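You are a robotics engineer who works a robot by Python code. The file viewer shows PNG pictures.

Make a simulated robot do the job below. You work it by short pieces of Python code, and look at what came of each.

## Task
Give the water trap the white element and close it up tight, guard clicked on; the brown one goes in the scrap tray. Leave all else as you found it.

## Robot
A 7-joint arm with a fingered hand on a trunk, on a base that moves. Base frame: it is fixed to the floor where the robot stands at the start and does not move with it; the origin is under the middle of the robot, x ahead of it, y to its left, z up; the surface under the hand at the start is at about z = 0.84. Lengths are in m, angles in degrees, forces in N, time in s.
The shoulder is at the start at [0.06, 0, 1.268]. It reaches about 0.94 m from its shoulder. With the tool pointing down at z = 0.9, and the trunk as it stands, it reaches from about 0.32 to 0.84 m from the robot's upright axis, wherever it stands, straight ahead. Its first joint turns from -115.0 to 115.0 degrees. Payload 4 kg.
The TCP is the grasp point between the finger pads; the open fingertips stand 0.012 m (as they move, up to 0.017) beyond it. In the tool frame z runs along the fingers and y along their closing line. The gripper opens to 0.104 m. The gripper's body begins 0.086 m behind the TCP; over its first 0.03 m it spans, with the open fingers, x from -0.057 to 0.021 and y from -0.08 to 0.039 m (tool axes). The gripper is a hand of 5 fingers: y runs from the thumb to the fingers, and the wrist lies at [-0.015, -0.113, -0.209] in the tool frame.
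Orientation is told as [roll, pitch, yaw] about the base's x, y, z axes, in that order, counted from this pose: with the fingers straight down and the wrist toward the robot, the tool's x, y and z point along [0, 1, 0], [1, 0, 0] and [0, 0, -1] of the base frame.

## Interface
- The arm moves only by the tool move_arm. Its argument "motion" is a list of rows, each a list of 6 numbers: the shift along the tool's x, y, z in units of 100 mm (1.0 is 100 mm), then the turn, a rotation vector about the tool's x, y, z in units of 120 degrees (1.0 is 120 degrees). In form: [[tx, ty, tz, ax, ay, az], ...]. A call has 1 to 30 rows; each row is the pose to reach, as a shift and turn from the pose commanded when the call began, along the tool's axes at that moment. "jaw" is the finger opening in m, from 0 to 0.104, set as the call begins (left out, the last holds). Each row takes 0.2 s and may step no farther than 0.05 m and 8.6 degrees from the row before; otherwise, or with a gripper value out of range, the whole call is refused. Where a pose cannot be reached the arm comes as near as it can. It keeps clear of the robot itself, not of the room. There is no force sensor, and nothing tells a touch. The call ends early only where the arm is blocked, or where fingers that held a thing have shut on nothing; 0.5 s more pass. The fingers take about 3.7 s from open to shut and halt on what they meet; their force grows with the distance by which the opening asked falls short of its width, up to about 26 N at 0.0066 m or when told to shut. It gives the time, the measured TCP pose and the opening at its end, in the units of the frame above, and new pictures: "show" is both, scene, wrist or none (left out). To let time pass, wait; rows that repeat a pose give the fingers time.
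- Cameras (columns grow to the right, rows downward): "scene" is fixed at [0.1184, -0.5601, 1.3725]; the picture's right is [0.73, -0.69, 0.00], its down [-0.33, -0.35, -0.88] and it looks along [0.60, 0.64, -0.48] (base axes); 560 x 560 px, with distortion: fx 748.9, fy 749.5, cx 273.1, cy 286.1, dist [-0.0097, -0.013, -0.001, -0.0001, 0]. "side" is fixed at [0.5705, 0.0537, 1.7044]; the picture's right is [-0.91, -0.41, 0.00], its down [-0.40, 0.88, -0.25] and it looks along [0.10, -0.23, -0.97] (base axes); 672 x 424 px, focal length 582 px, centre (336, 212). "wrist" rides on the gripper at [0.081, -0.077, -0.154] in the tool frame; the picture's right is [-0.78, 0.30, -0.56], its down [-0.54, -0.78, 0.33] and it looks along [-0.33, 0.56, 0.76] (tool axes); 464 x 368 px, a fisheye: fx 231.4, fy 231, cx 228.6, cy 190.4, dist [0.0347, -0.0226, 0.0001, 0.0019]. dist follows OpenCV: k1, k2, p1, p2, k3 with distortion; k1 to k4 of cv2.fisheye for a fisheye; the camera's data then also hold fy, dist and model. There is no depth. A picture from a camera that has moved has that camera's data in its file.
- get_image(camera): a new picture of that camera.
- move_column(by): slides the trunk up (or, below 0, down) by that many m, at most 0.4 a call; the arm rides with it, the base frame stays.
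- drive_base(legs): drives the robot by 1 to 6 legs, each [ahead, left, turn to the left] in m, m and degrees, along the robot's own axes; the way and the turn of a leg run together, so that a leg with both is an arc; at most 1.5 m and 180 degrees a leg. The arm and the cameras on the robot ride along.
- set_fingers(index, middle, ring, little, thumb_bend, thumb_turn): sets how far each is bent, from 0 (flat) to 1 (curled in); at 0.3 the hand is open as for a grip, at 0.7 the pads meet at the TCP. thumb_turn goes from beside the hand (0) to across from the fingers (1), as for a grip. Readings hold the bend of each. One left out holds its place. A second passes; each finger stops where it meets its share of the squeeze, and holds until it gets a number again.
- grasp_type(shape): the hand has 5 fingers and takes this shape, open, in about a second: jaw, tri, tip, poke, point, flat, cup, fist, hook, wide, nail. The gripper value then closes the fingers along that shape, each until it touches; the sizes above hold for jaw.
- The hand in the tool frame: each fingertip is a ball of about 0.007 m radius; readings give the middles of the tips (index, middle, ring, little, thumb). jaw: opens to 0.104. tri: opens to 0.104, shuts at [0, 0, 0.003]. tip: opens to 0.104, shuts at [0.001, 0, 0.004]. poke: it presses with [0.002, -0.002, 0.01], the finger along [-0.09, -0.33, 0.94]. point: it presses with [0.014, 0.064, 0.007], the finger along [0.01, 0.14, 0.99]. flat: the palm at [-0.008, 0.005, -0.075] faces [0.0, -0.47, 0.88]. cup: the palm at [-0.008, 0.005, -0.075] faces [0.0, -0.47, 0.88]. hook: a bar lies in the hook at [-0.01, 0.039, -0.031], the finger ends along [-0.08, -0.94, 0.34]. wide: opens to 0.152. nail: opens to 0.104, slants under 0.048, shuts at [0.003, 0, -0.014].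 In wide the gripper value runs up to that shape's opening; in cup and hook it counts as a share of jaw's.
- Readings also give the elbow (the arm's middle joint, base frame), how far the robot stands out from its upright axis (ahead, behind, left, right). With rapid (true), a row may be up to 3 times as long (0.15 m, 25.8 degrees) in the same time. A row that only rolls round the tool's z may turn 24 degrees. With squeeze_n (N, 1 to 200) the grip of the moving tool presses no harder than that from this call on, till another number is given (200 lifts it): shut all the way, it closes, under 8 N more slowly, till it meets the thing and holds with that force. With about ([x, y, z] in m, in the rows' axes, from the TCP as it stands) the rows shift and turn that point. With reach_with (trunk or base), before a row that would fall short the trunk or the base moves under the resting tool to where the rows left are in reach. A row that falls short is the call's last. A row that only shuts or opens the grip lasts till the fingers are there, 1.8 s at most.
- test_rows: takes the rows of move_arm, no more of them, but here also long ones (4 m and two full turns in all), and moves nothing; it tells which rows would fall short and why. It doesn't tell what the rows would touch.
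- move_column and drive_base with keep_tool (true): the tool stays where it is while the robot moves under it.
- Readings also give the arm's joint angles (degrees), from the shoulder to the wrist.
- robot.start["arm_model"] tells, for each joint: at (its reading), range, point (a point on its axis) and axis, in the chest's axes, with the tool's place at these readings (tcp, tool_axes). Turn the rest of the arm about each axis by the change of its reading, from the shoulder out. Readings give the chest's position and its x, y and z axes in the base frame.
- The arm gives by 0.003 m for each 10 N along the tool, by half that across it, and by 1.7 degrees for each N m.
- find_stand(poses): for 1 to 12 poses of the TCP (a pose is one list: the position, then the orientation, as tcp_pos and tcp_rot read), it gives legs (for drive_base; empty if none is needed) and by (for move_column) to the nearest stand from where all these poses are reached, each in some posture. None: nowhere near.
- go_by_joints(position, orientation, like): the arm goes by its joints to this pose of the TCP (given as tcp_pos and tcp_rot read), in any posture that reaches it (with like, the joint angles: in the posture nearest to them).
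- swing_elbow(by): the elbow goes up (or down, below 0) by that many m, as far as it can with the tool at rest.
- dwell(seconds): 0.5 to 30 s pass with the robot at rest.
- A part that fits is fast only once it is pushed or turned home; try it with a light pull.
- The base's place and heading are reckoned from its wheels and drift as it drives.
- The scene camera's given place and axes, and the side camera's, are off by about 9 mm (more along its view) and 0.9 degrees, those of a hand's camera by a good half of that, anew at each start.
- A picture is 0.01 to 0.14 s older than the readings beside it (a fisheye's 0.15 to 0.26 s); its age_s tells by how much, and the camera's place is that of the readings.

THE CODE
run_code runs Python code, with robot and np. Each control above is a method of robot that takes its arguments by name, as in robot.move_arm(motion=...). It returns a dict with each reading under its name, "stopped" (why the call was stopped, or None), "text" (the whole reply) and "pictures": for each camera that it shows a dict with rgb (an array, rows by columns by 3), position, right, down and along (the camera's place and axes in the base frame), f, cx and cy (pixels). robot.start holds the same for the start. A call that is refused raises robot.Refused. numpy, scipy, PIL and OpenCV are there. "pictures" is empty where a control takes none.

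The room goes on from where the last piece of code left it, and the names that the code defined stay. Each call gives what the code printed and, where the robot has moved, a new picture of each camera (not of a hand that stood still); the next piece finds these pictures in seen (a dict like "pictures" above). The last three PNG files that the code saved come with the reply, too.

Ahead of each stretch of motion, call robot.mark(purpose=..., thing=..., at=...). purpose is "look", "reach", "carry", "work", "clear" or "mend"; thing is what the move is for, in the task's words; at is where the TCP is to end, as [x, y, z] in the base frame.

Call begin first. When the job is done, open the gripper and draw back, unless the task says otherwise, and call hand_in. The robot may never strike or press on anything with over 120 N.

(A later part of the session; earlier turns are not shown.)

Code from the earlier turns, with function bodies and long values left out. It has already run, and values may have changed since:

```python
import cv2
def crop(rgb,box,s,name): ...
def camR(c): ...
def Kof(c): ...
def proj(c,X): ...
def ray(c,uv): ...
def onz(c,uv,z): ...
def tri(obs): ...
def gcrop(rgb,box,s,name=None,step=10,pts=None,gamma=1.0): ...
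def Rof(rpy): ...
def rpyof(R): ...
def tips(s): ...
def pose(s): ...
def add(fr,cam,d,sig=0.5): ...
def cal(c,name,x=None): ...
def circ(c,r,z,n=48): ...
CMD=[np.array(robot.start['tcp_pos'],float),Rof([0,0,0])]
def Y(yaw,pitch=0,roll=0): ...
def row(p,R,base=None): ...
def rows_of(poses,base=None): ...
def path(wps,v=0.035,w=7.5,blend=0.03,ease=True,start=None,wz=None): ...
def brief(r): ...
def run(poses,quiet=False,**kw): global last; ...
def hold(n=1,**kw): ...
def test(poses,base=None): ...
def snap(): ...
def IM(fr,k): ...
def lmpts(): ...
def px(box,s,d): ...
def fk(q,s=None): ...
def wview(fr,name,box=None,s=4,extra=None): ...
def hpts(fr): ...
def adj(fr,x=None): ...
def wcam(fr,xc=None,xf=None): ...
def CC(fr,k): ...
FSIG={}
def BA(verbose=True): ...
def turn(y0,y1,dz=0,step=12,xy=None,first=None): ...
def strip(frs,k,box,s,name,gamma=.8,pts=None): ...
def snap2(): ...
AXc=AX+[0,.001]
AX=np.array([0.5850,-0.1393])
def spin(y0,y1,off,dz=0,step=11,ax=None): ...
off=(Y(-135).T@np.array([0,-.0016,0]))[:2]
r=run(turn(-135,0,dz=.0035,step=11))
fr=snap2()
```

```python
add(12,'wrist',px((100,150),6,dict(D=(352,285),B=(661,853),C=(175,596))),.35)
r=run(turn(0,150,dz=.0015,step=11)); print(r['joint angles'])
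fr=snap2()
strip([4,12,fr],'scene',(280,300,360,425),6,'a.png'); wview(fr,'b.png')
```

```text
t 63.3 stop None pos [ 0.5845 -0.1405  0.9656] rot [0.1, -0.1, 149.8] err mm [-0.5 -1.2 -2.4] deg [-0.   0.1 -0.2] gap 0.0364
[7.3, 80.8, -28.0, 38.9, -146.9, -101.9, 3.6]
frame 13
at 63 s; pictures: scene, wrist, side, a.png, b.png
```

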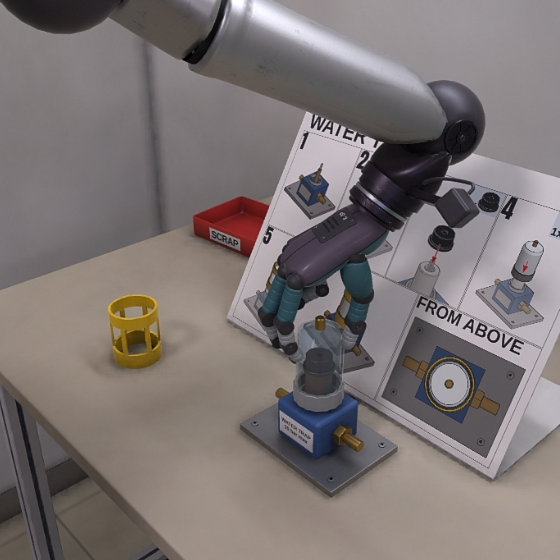

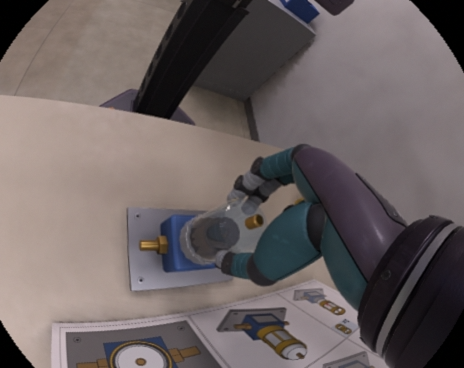

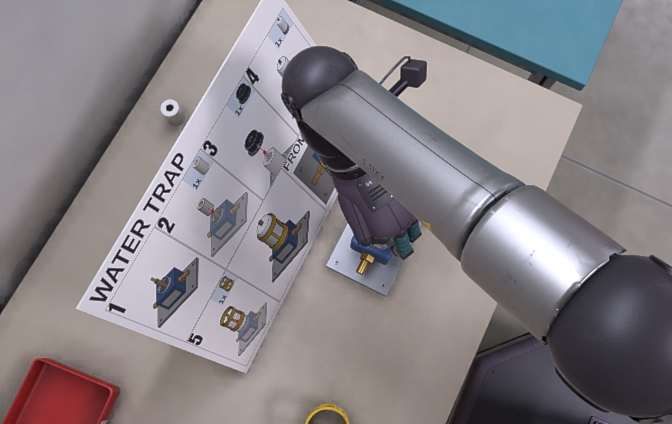

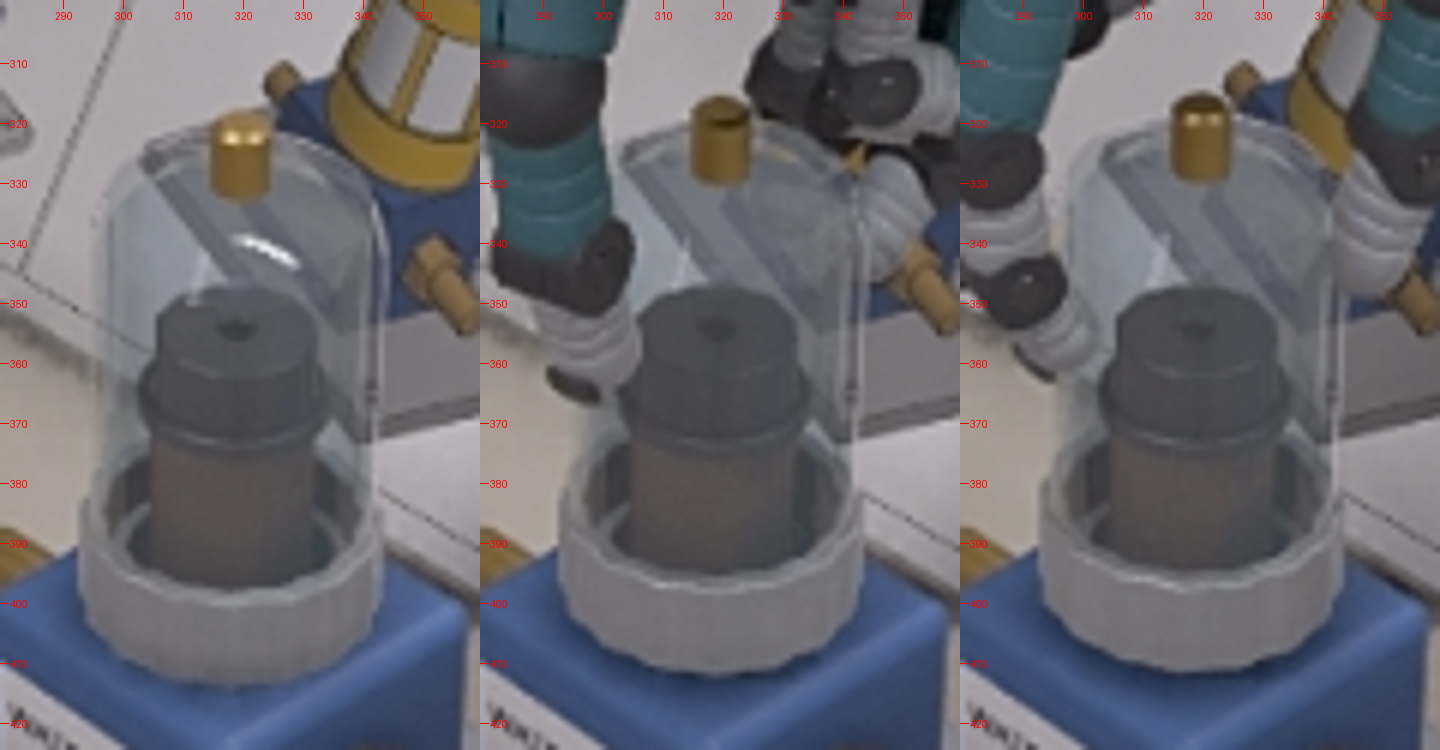

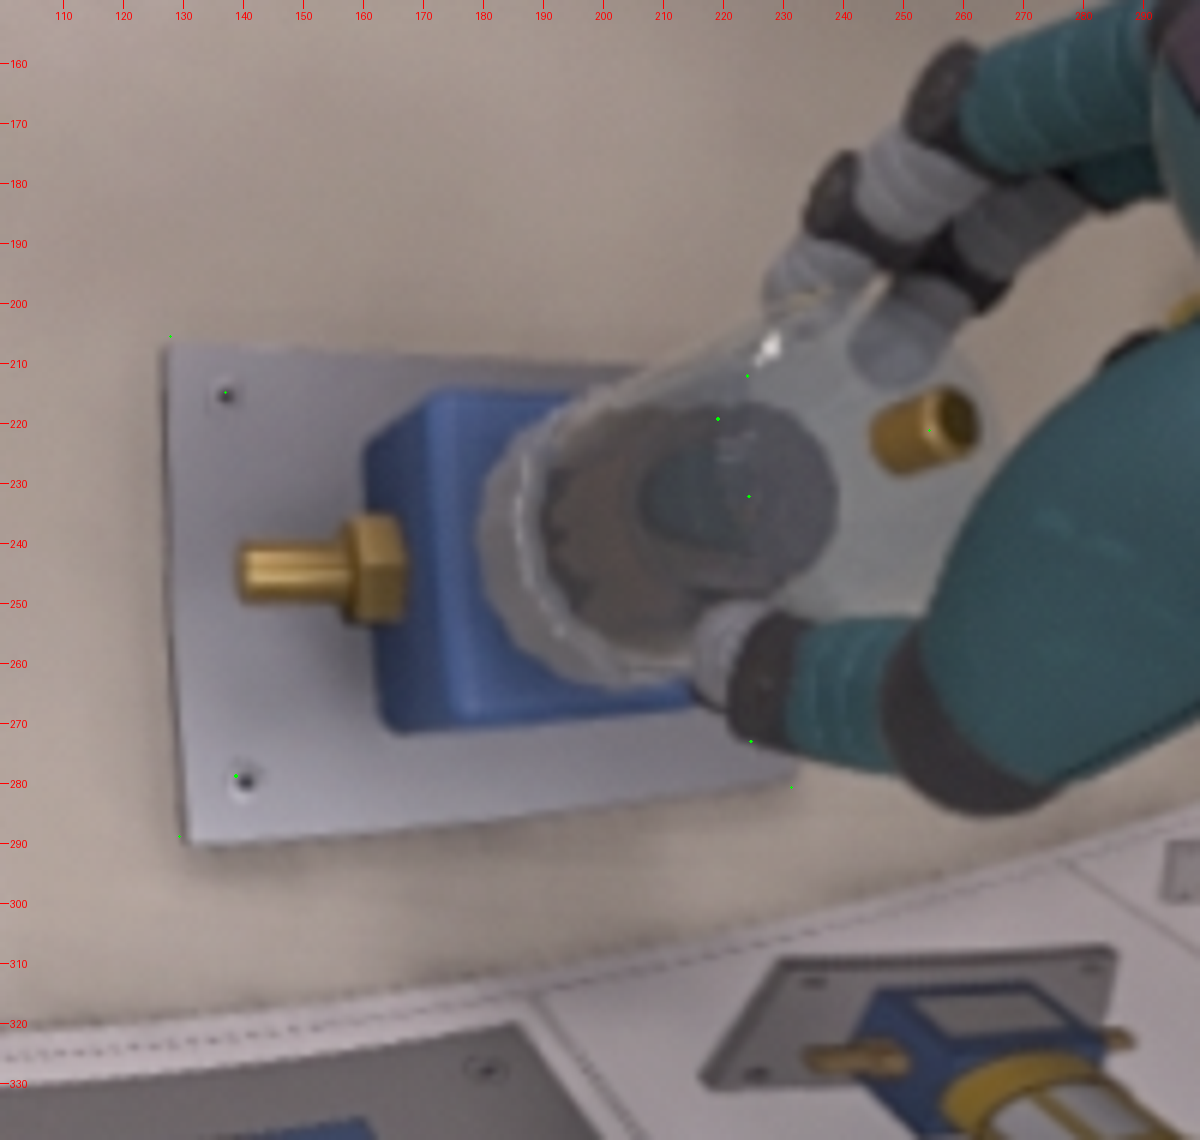

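```python
add(13,'wrist',px((100,150),6,dict(A=(246,781),B=(226,396))),.35)
def brass(fr):
    a=IM(fr,'scene').astype(float); s=(a[...,0]-a[...,2])[:,317:323].mean(1)
    ys=np.arange(318,340); v=s[ys]; i=np.argmax(v); th=(v[i]+v[-1])/2
    j=i
    while v[j+1]>th: j+=1
    return ys[j]+(v[j]-th)/(v[j]-v[j+1])
pxmm=(proj(CC(0,'scene'),[*AX,.978])-proj(CC(0,'scene'),[*AX,.979]))[0,1]
print(pxmm,[(f,round((brass(4)-brass(f))/pxmm,2)) for f in (0,4,7,8,9,10,11,12,13)])
robot.mark(purpose='reach',thing='bowl',at=[*AX,0.964])
r=run([(np.array([*AX,0.965]),CMD[1])]*3,jaw=0.062)
r=run(turn(150,-135,step=15,xy=AX,dz=-.001))
r=hold(1,jaw=0.0); print(r['fingertips'])
robot.mark(purpose='work',thing='bowl',at=[*AX,0.968])
r=run(turn(-135,0,dz=.0035,step=11)); print(r['joint angles'])
fr=snap2(); print((brass(4)-brass(fr))/pxmm)
strip([4,13,fr],'scene',(280,300,360,425),6,'a.png')
```

```text
0.8613282501742106 [(0, np.float64(-0.44)), (4, np.float64(0.0)), (7, np.float64(0.04)), (8, np.float64(0.88)), (9, np.float64(0.88)), (10, np.float64(1.36)), (11, np.float64(2.02)), (12, np.float64(2.43)), (13, np.float64(3.03))]
t 65.0 stop None pos [ 0.5844 -0.1404  0.9658] rot [0.1, -0.1, 149.9] err mm [-0.6 -1.1  0.8] deg [-0.   0.1 -0.1] gap 0.0629
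t 70.1 stop None pos [ 0.5849 -0.1389  0.9645] rot [0.1, -0.2, -134.9] err mm [-0.1  0.4  0.5] deg [-0.2  0.1  0.1] gap 0.0629
t 72.0 stop None pos [ 0.5846 -0.1389  0.9642] rot [0.1, -0.1, -134.9] err mm [-0.4  0.4  0.2] deg [-0.1 -0.   0.1] gap 0.0383
[[0.0092, 0.0274, 0.0043], [-0.0095, 0.0272, 0.0039], [-0.0249, -0.0067, -0.0624], [-0.0365, -0.0067, -0.0676], [-0.0002, -0.029, 0.0032]]
t 75.4 stop None pos [ 0.5843 -0.1398  0.9651] rot [0.0, 0.2, 0.0] err mm [-0.7 -0.5 -2.4] deg [0.  0.2 0. ] gap 0.0369
[7.1, 53.3, -17.6, 100.5, -65.4, -24.2, 57.6]
frame 14
3.537272798611394
at 75 s; pictures: scene, wrist, side, a.png
```

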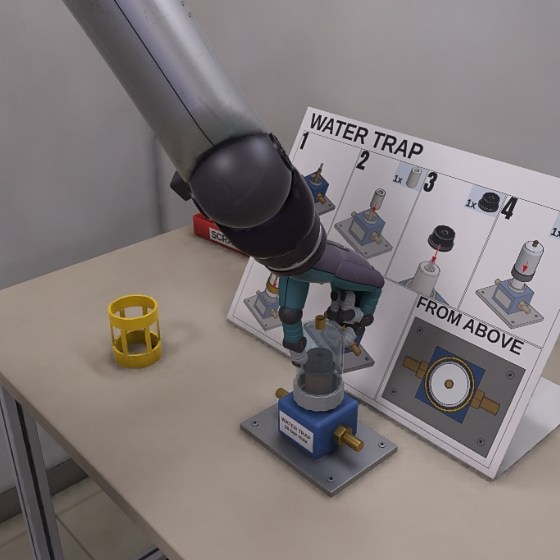

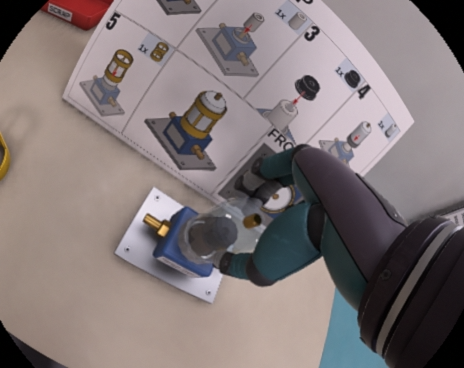

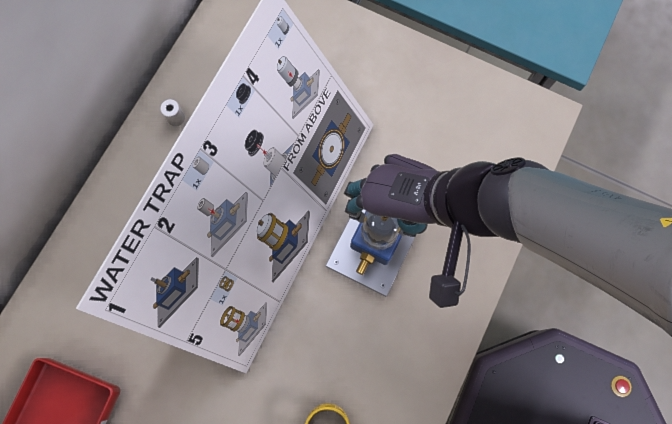

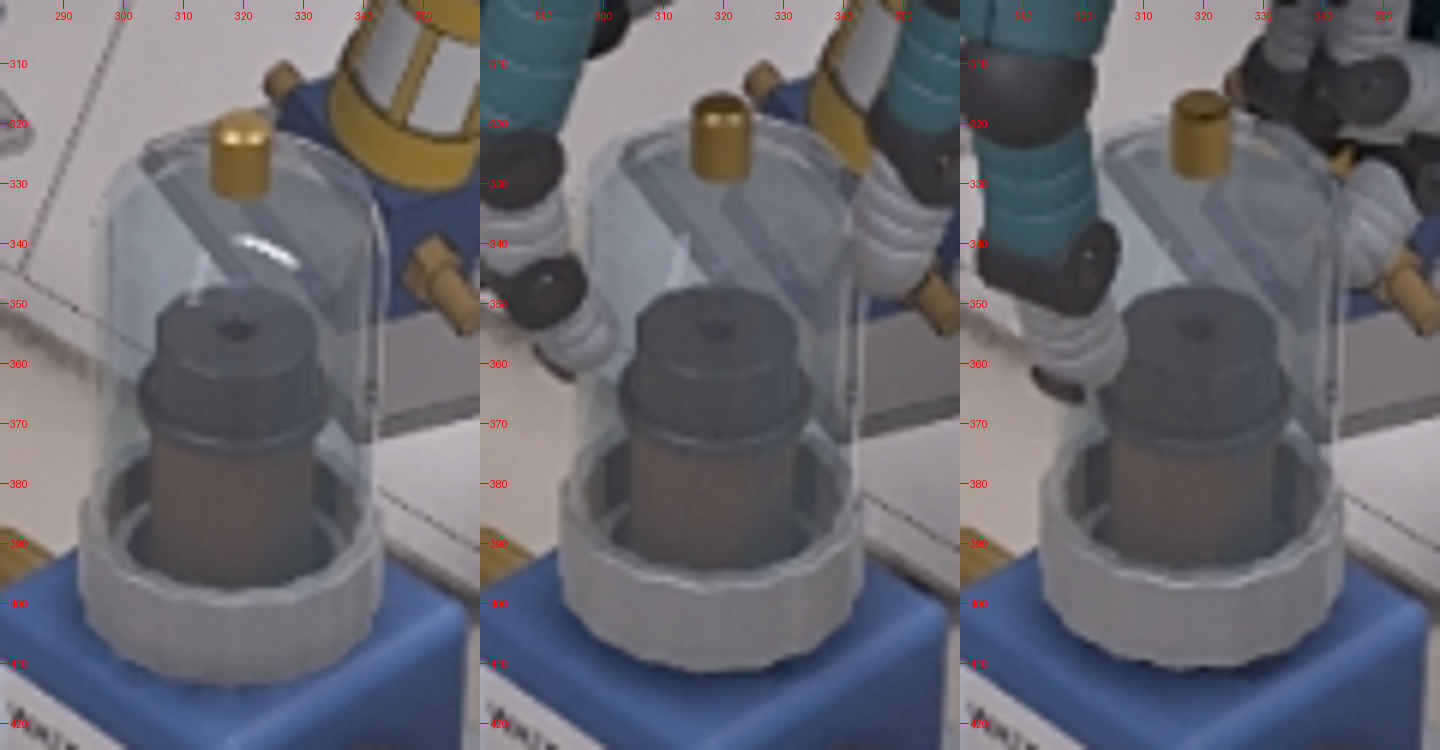

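```python
r=run(turn(0,150,dz=.0015,step=11)); print(r['joint angles'])
fr=snap2(); print((brass(4)-brass(fr))/pxmm)
strip([4,14,fr],'scene',(280,300,360,425),6,'a.png')
```

```text
t 79.8 stop None pos [ 0.5855 -0.1391  0.9687] rot [0.0, 0.1, 150.1] err mm [ 0.5  0.2 -0.3] deg [-0.  -0.1  0.1] gap 0.0361
[7.5, 80.1, -26.7, 39.1, -148.1, -101.7, 3.9]
frame 15
7.748600781178461
at 80 s; pictures: scene, wrist, side, a.png
```

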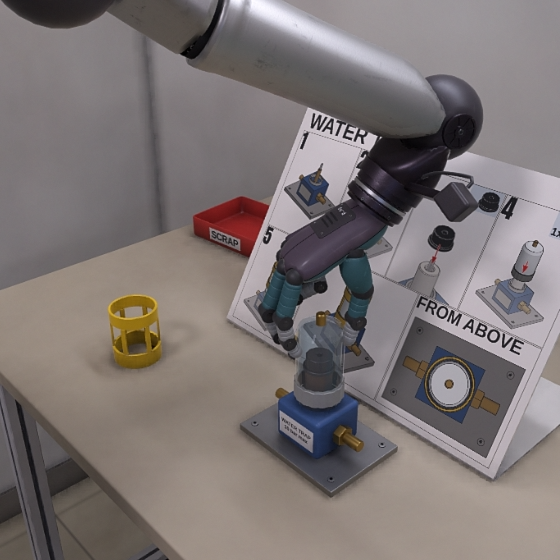

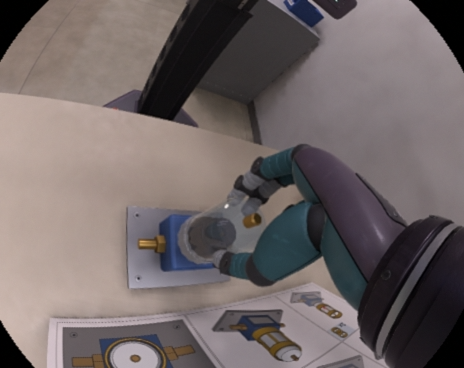

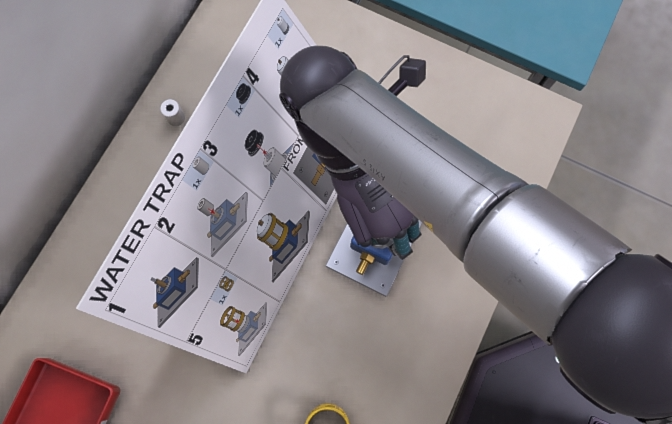

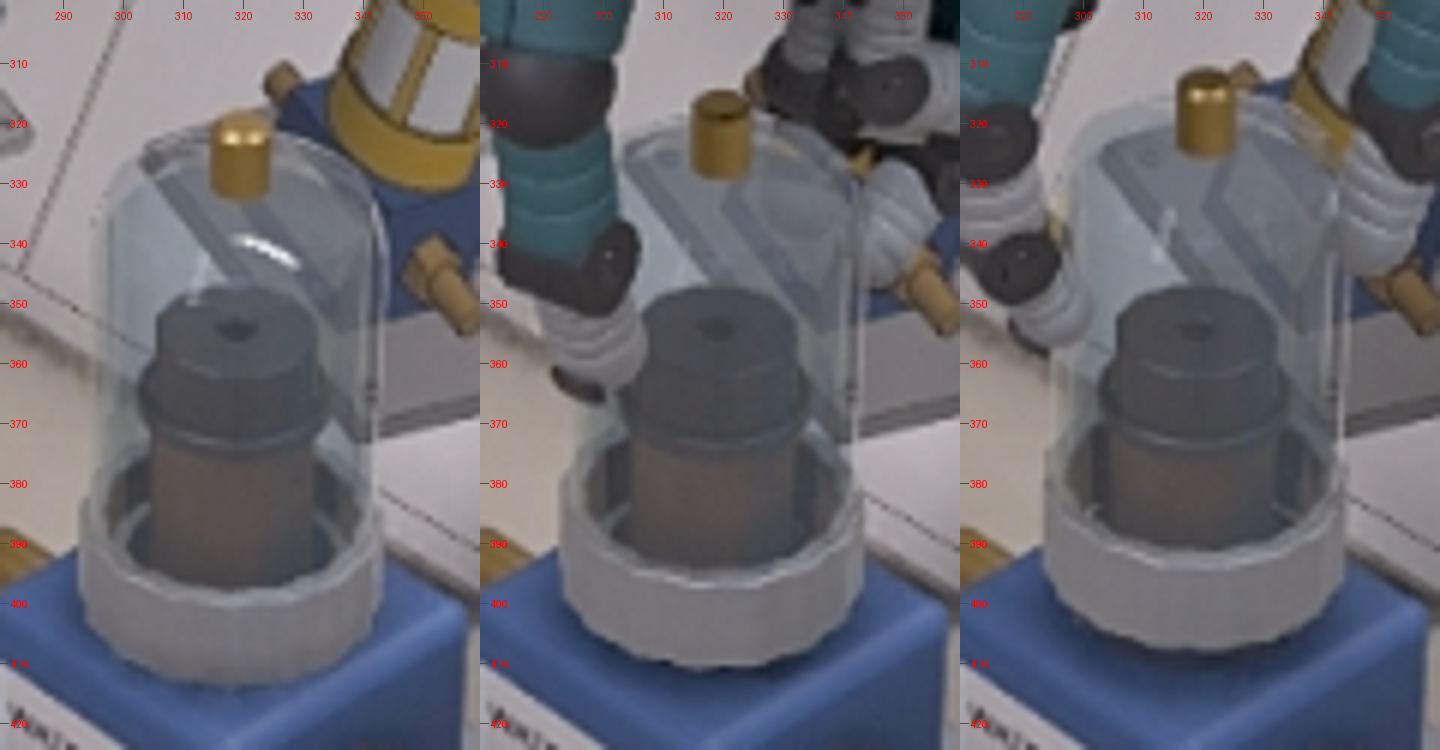

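```python
def shift(f1,f2,k,box,ch=None):
    a=IM(f1,k).astype(np.float32); b=IM(f2,k).astype(np.float32)
    g=(lambda x:x.mean(2)) if ch is None else ch
    a=g(a)[box[1]:box[3],box[0]:box[2]]; b=g(b)
    M=np.array([[1,0,box[0]],[0,1,box[1]]],np.float32)
    cc,M=cv2.findTransformECC(np.ascontiguousarray(a),np.ascontiguousarray(b),M,cv2.MOTION_TRANSLATION,(3,200,1e-6),None,3)
    return np.round(M[:,2]-box[:2],2),round(cc,3)
yel=lambda x:(x[...,0]-x[...,2])/(x.sum(2)+10)
print(shift(4,5,'scene',(108,335,166,372),yel), shift(4,14,'scene',(108,335,166,372),yel))
print(shift(2,4,'wrist',(170,205,205,268),yel))
strip([4,5],'scene',(100,285,175,380),8,'a.png')
BP=np.array([0.54,0.01,0.9043])
ps=path([([*AX,1.03],Y(150)),([*AX,1.06],Y(140)),([0.555,-0.03,1.04],Y(55)),([*BP[:2],0.98],Y(5)),([*BP[:2],0.914],Y(0))],blend=[0,.015,.04,.03],v=.025,w=8.3)
print(len(ps)); test(ps[::2])
```

```text
(array([-0.11,  0.35]), 0.997) (array([-0.07,  0.35]), 0.997)
(array([ 0.01, -0.04]), 0.925)
24
every row is in reach
at 80 s; pictures: scene, wrist, side, a.png
```

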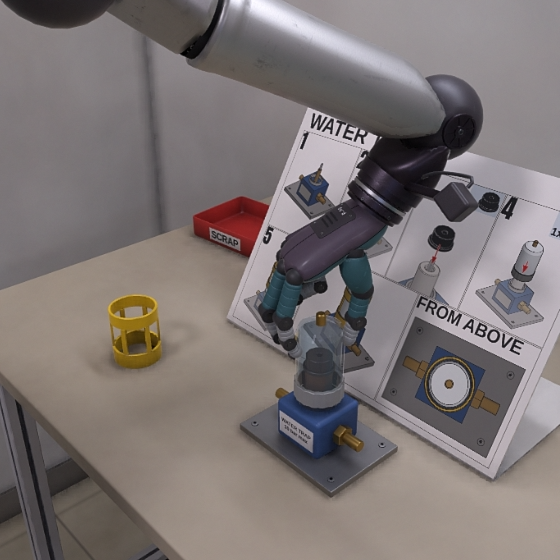

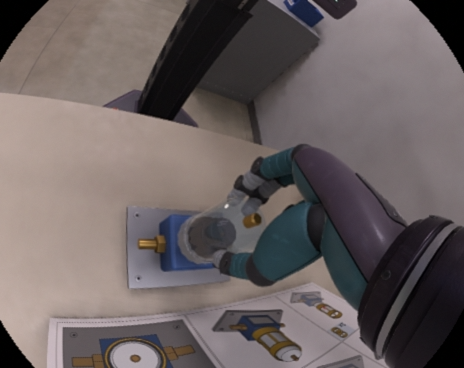

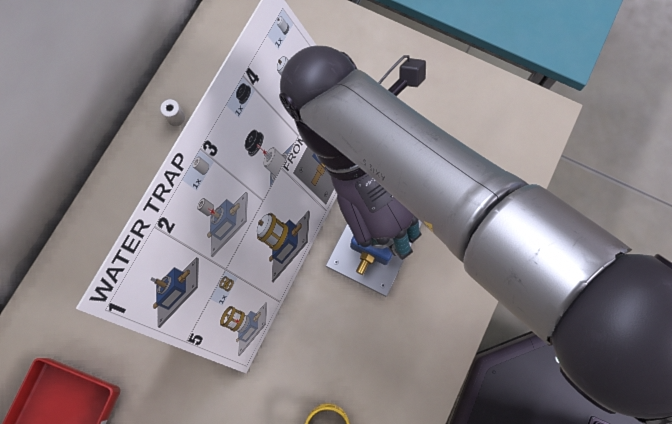

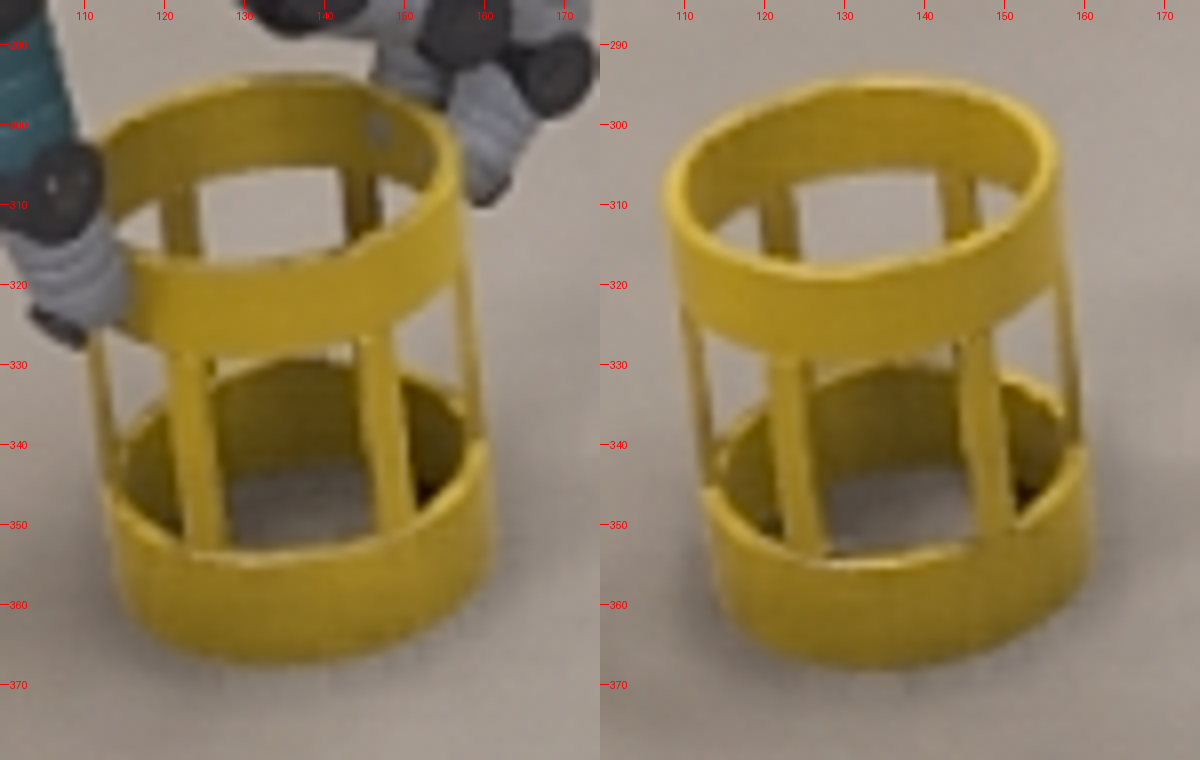

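```python
BP=np.array([0.54,0.01,0.9045])
robot.mark(purpose='carry',thing='bowl',at=list(BP))
ps+= [(BP+[0,0,.004],Y(0)),(BP,Y(0))]
r=run(ps); print(r['joint angles'])
fr=snap2()
pts=np.vstack([circ(AX,.0132,.9505),circ(AX,.016,.9385),circ(AX,.016,.936),circ(AX,.0135,.896)])
gcrop(IM(fr,'scene'),(280,335,360,425),11,'a.png',pts=proj(CC(fr,'scene'),pts),gamma=.6)
gcrop(IM(fr,'side'),(345,190,415,270),12,'b.png',pts=proj(CC(fr,'side'),pts),gamma=.7)
u=proj(CC(fr,'scene'),BP)[0].astype(int)
gcrop(IM(fr,'scene'),(u[0]-60,u[1]-60,u[0]+60,u[1]+80),7,'c.png',gamma=.8,pts=proj(CC(fr,'scene'),circ(BP,.026,.84)))
```

```text
t 86.1 stop None pos [0.5382 0.0106 0.9043] rot [0.1, 0.2, 0.0] err mm [-1.8  0.6 -0.2] deg [ 0.1  0.2 -0. ] gap 0.036
[-23.6, 62.5, -27.8, 111.2, -27.3, -31.2, 46.6]
frame 16
at 86 s; pictures: scene, wrist, side, a.png, b.png, c.png
```

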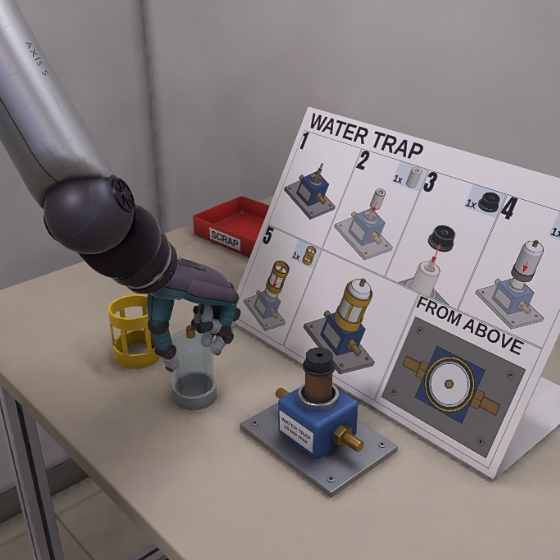

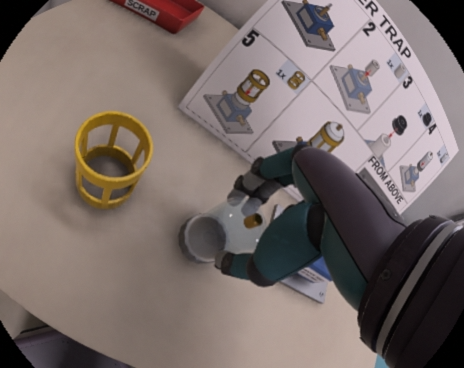

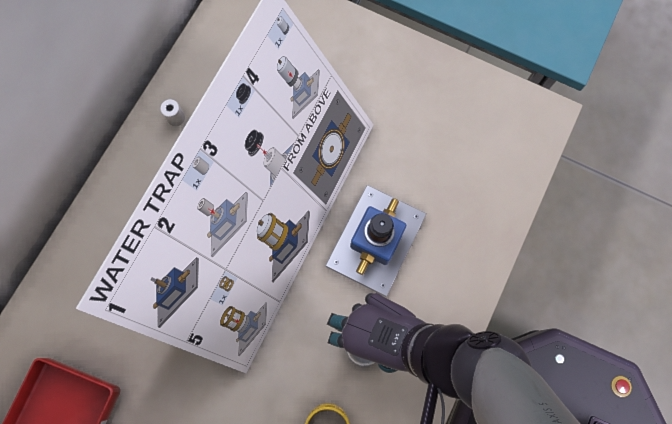

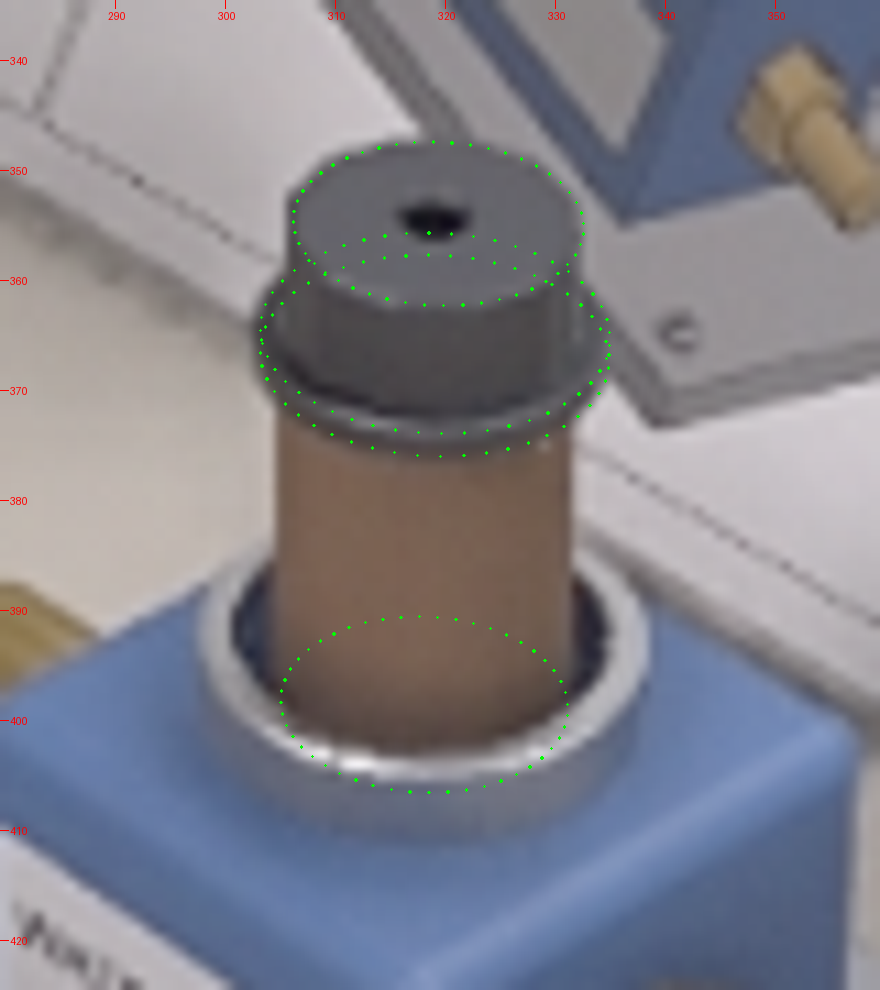

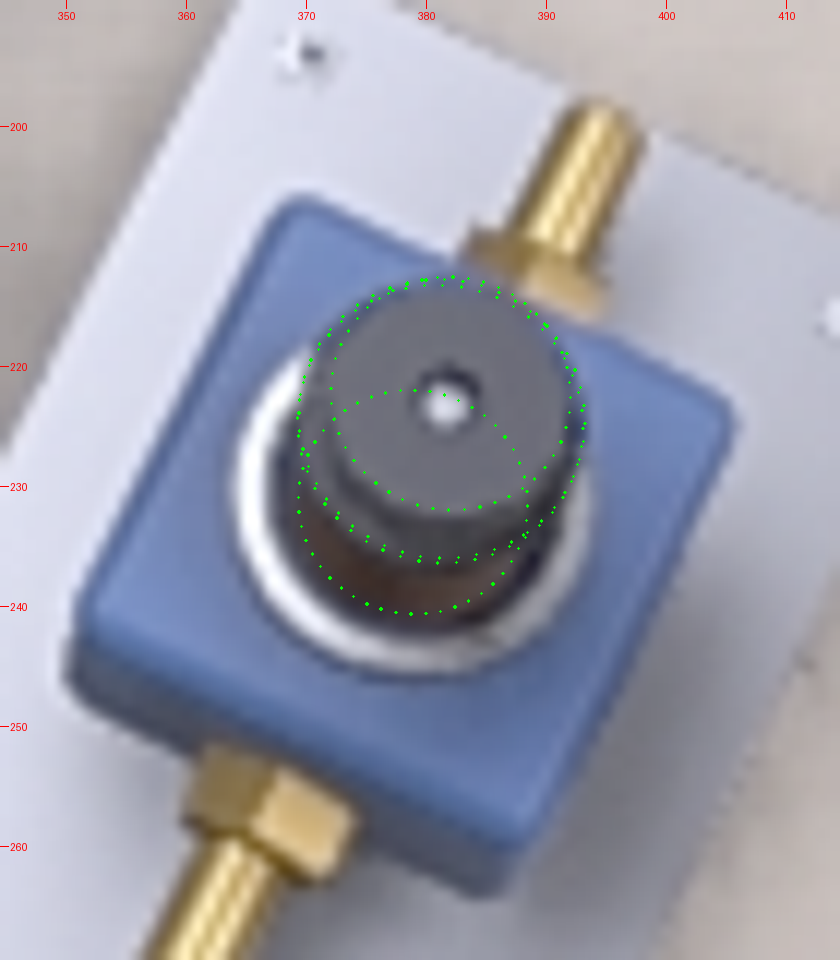

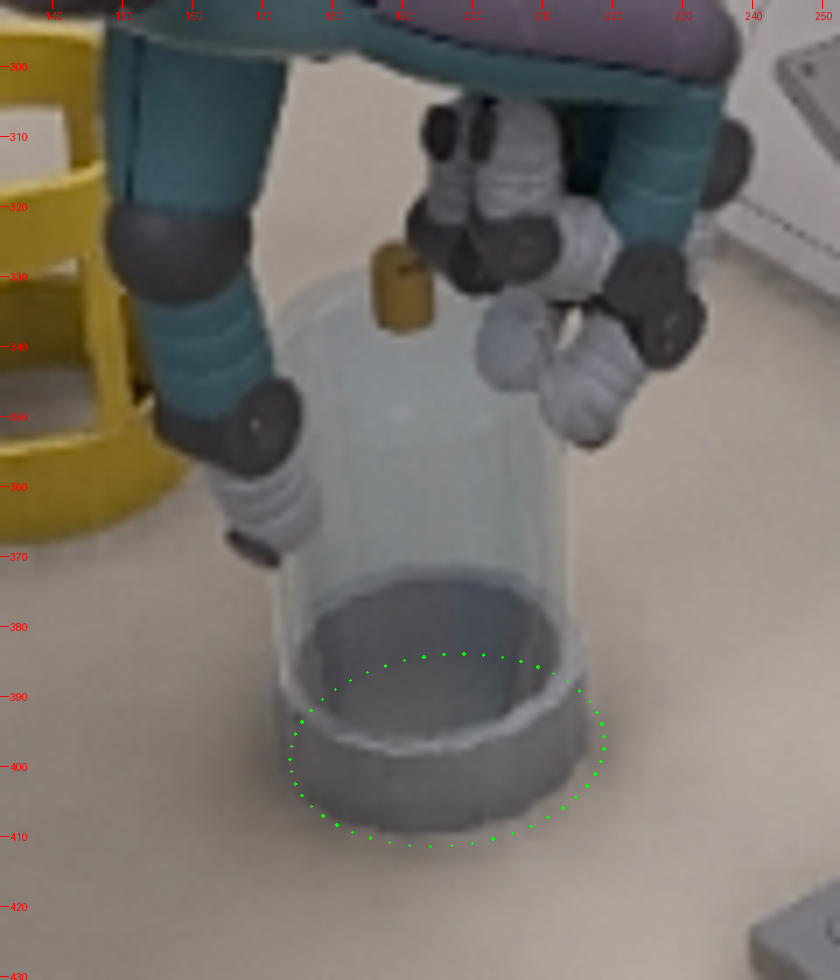

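```python
r=run([(BP-[0,0,.001],Y(0))])
robot.mark(purpose='clear',thing='bowl',at=[0.54,0.01,0.97])
r=hold(1,jaw=0.066)
robot.mark(purpose='reach',thing='black nut',at=[*AX,0.9495])
ps=path([([*BP[:2],0.985],Y(-15)),([0.57,-0.085,1.015],Y(-85)),([*AX,1.005],Y(-127)),([*AX,0.975],Y(-135))],blend=[.025,.04,.015],v=.03,w=8.3)
r=run(ps); print(r['joint angles'])
fr=snap2()
wview(fr,'a.png')
strip([16,fr],'scene',(160,315,230,420),7,'b.png')
```

```text
t 86.8 stop None pos [0.5392 0.0105 0.9044] rot [0.1, 0.1, 0.0] err mm [-0.8  0.5  0.9] deg [ 0.1  0.1 -0. ] gap 0.036
t 88.3 stop None pos [0.5398 0.0086 0.9029] rot [0.1, 0.2, 0.0] err mm [-0.2 -1.4 -0.6] deg [ 0.1  0.2 -0. ] gap 0.0663
t 92.6 stop None pos [ 0.586  -0.14    0.9755] rot [-0.2, 0.1, -134.7] err mm [ 1.  -0.7  0.5] deg [0.2 0.1 0.3] gap 0.0663
[-19.0, 77.8, -51.0, 62.0, 21.4, 77.0, 116.7]
frame 17
at 93 s; pictures: scene, wrist, side, a.png, b.png
```

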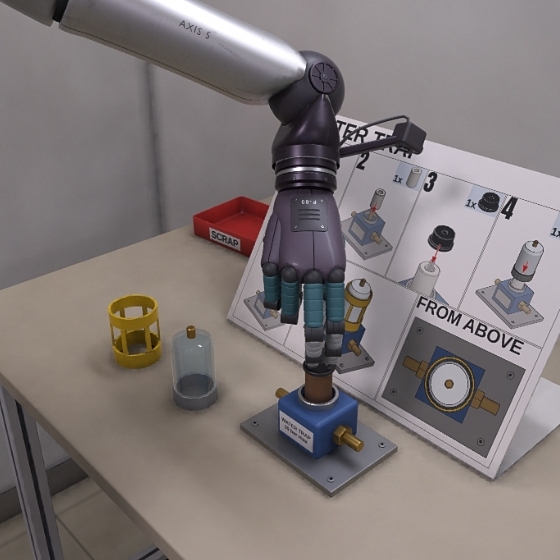

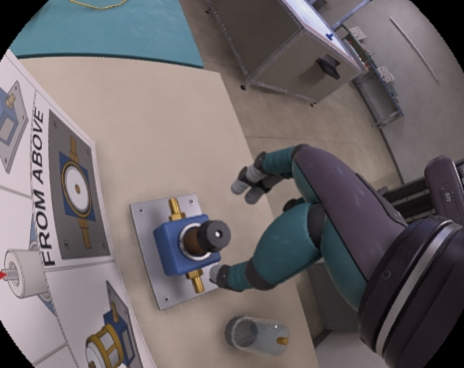

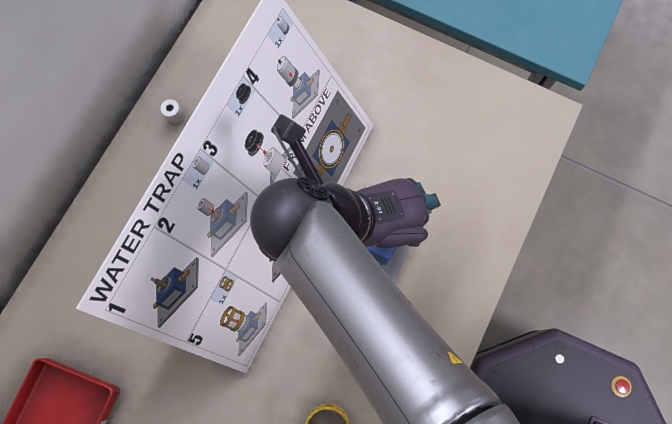

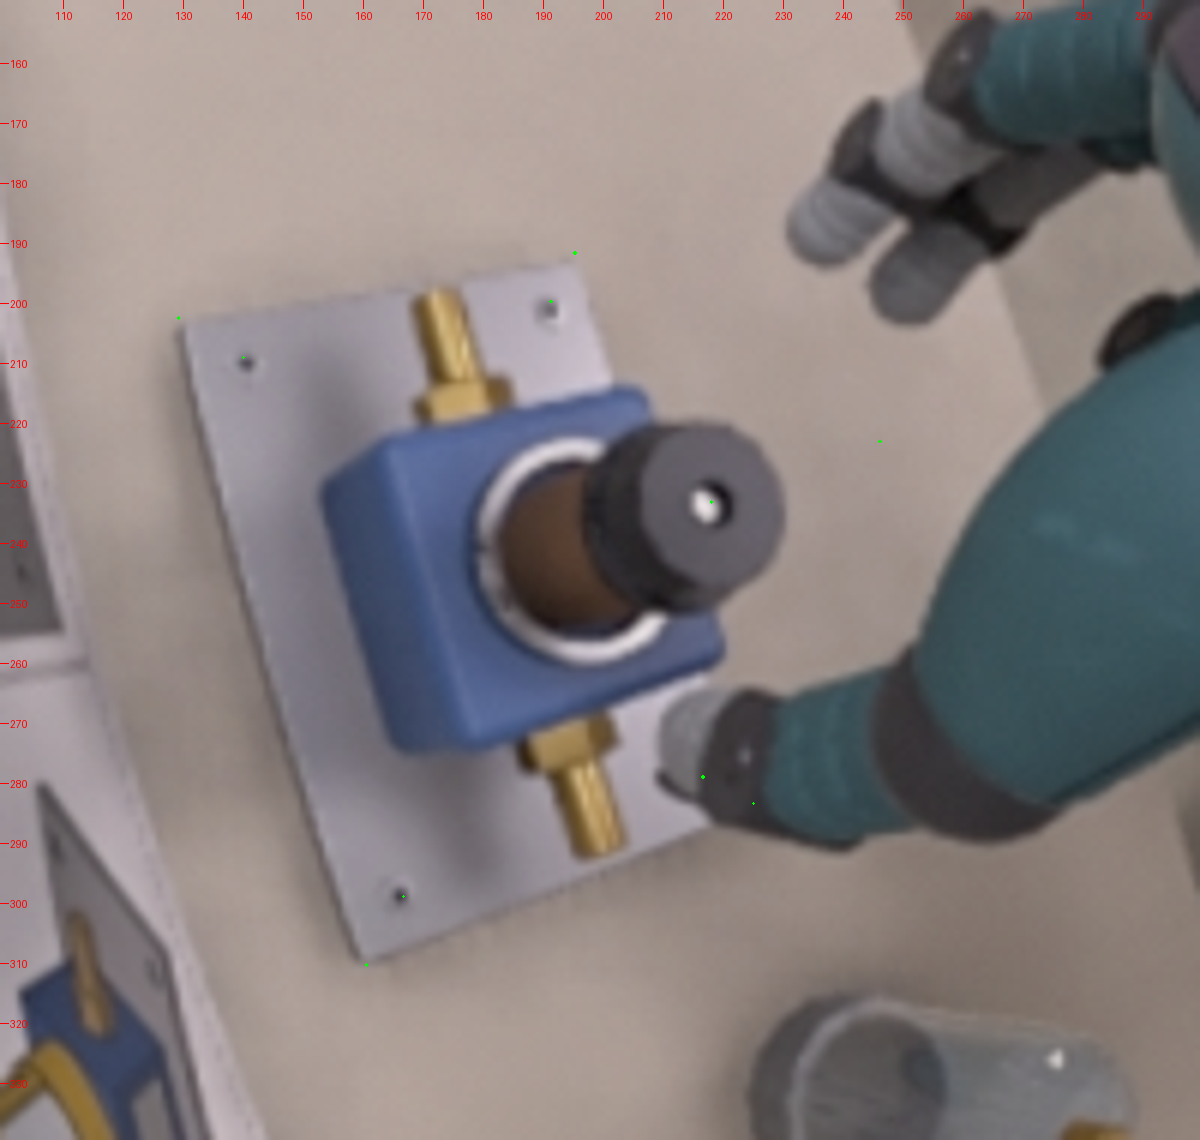

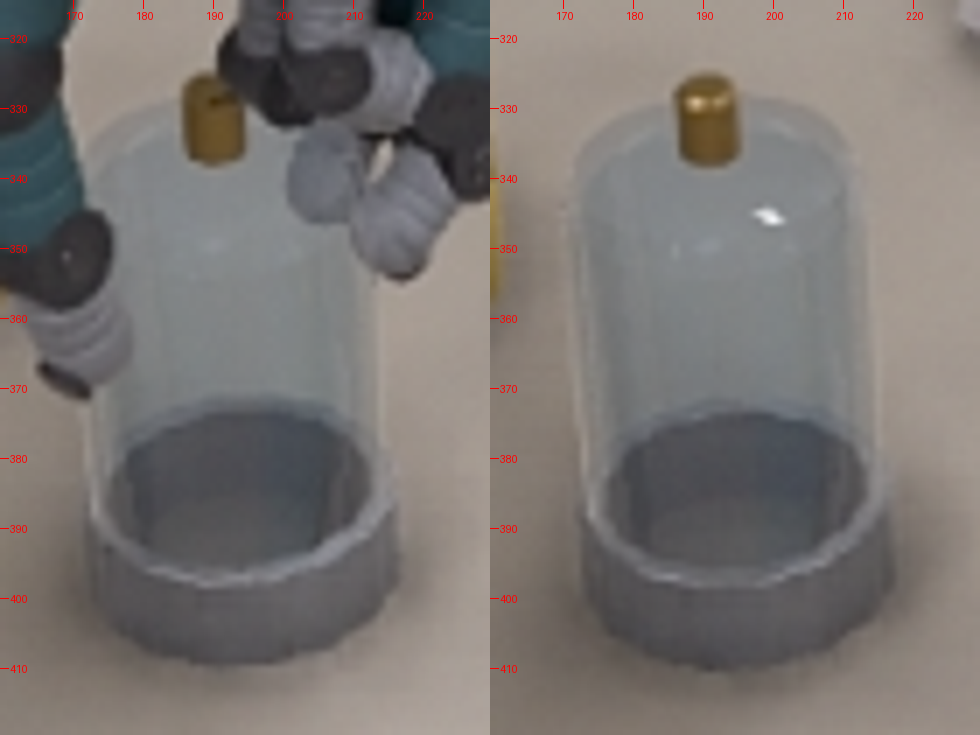

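```python
add(17,'wrist',px((100,150),6,dict(A=(246,362),B=(549,309),D=(400,895),stem=(706,507))),.35)
add(17,'wrist',px((100,150),6,dict(f0=(826,228),f1=(910,284))),1.0)
AX=np.array([0.5850,-0.1391])
offN=np.array([0,0.0006])
def at(xy,z,yaw,off=(0,0)): R=Y(yaw); return (np.array([xy[0],xy[1],z])-R@np.array([off[0],off[1],0]),R)
r=run(path([at(AX,0.9495,-135,offN)],v=.01),jaw=0.042)
r=hold(1,jaw=0.0); print(r['fingertips'])
fr=snap2()
gcrop(IM(fr,'wrist'),(170,170,290,290),9,'a.png',gamma=.7)
strip([16,fr],'scene',(280,310,360,425),7,'b.png',gamma=.6)
```

```text
t 93.8 stop None pos [ 0.5846 -0.1391  0.9486] rot [-0.2, 0.1, -134.7] err mm [-0.8 -0.4 -0.9] deg [0.2 0.1 0.3] gap 0.0418
t 95.7 stop None pos [ 0.5847 -0.1389  0.9489] rot [-0.3, -0.1, -134.8] err mm [-0.7 -0.2 -0.6] deg [0.1 0.3 0.2] gap 0.0177
[[0.0092, 0.016, 0.0042], [-0.0087, 0.0179, 0.0046], [-0.025, -0.0069, -0.0636], [-0.036, -0.0066, -0.0685], [0.001, -0.0177, 0.0033]]
frame 18
at 96 s; pictures: scene, wrist, side, a.png, b.png
```

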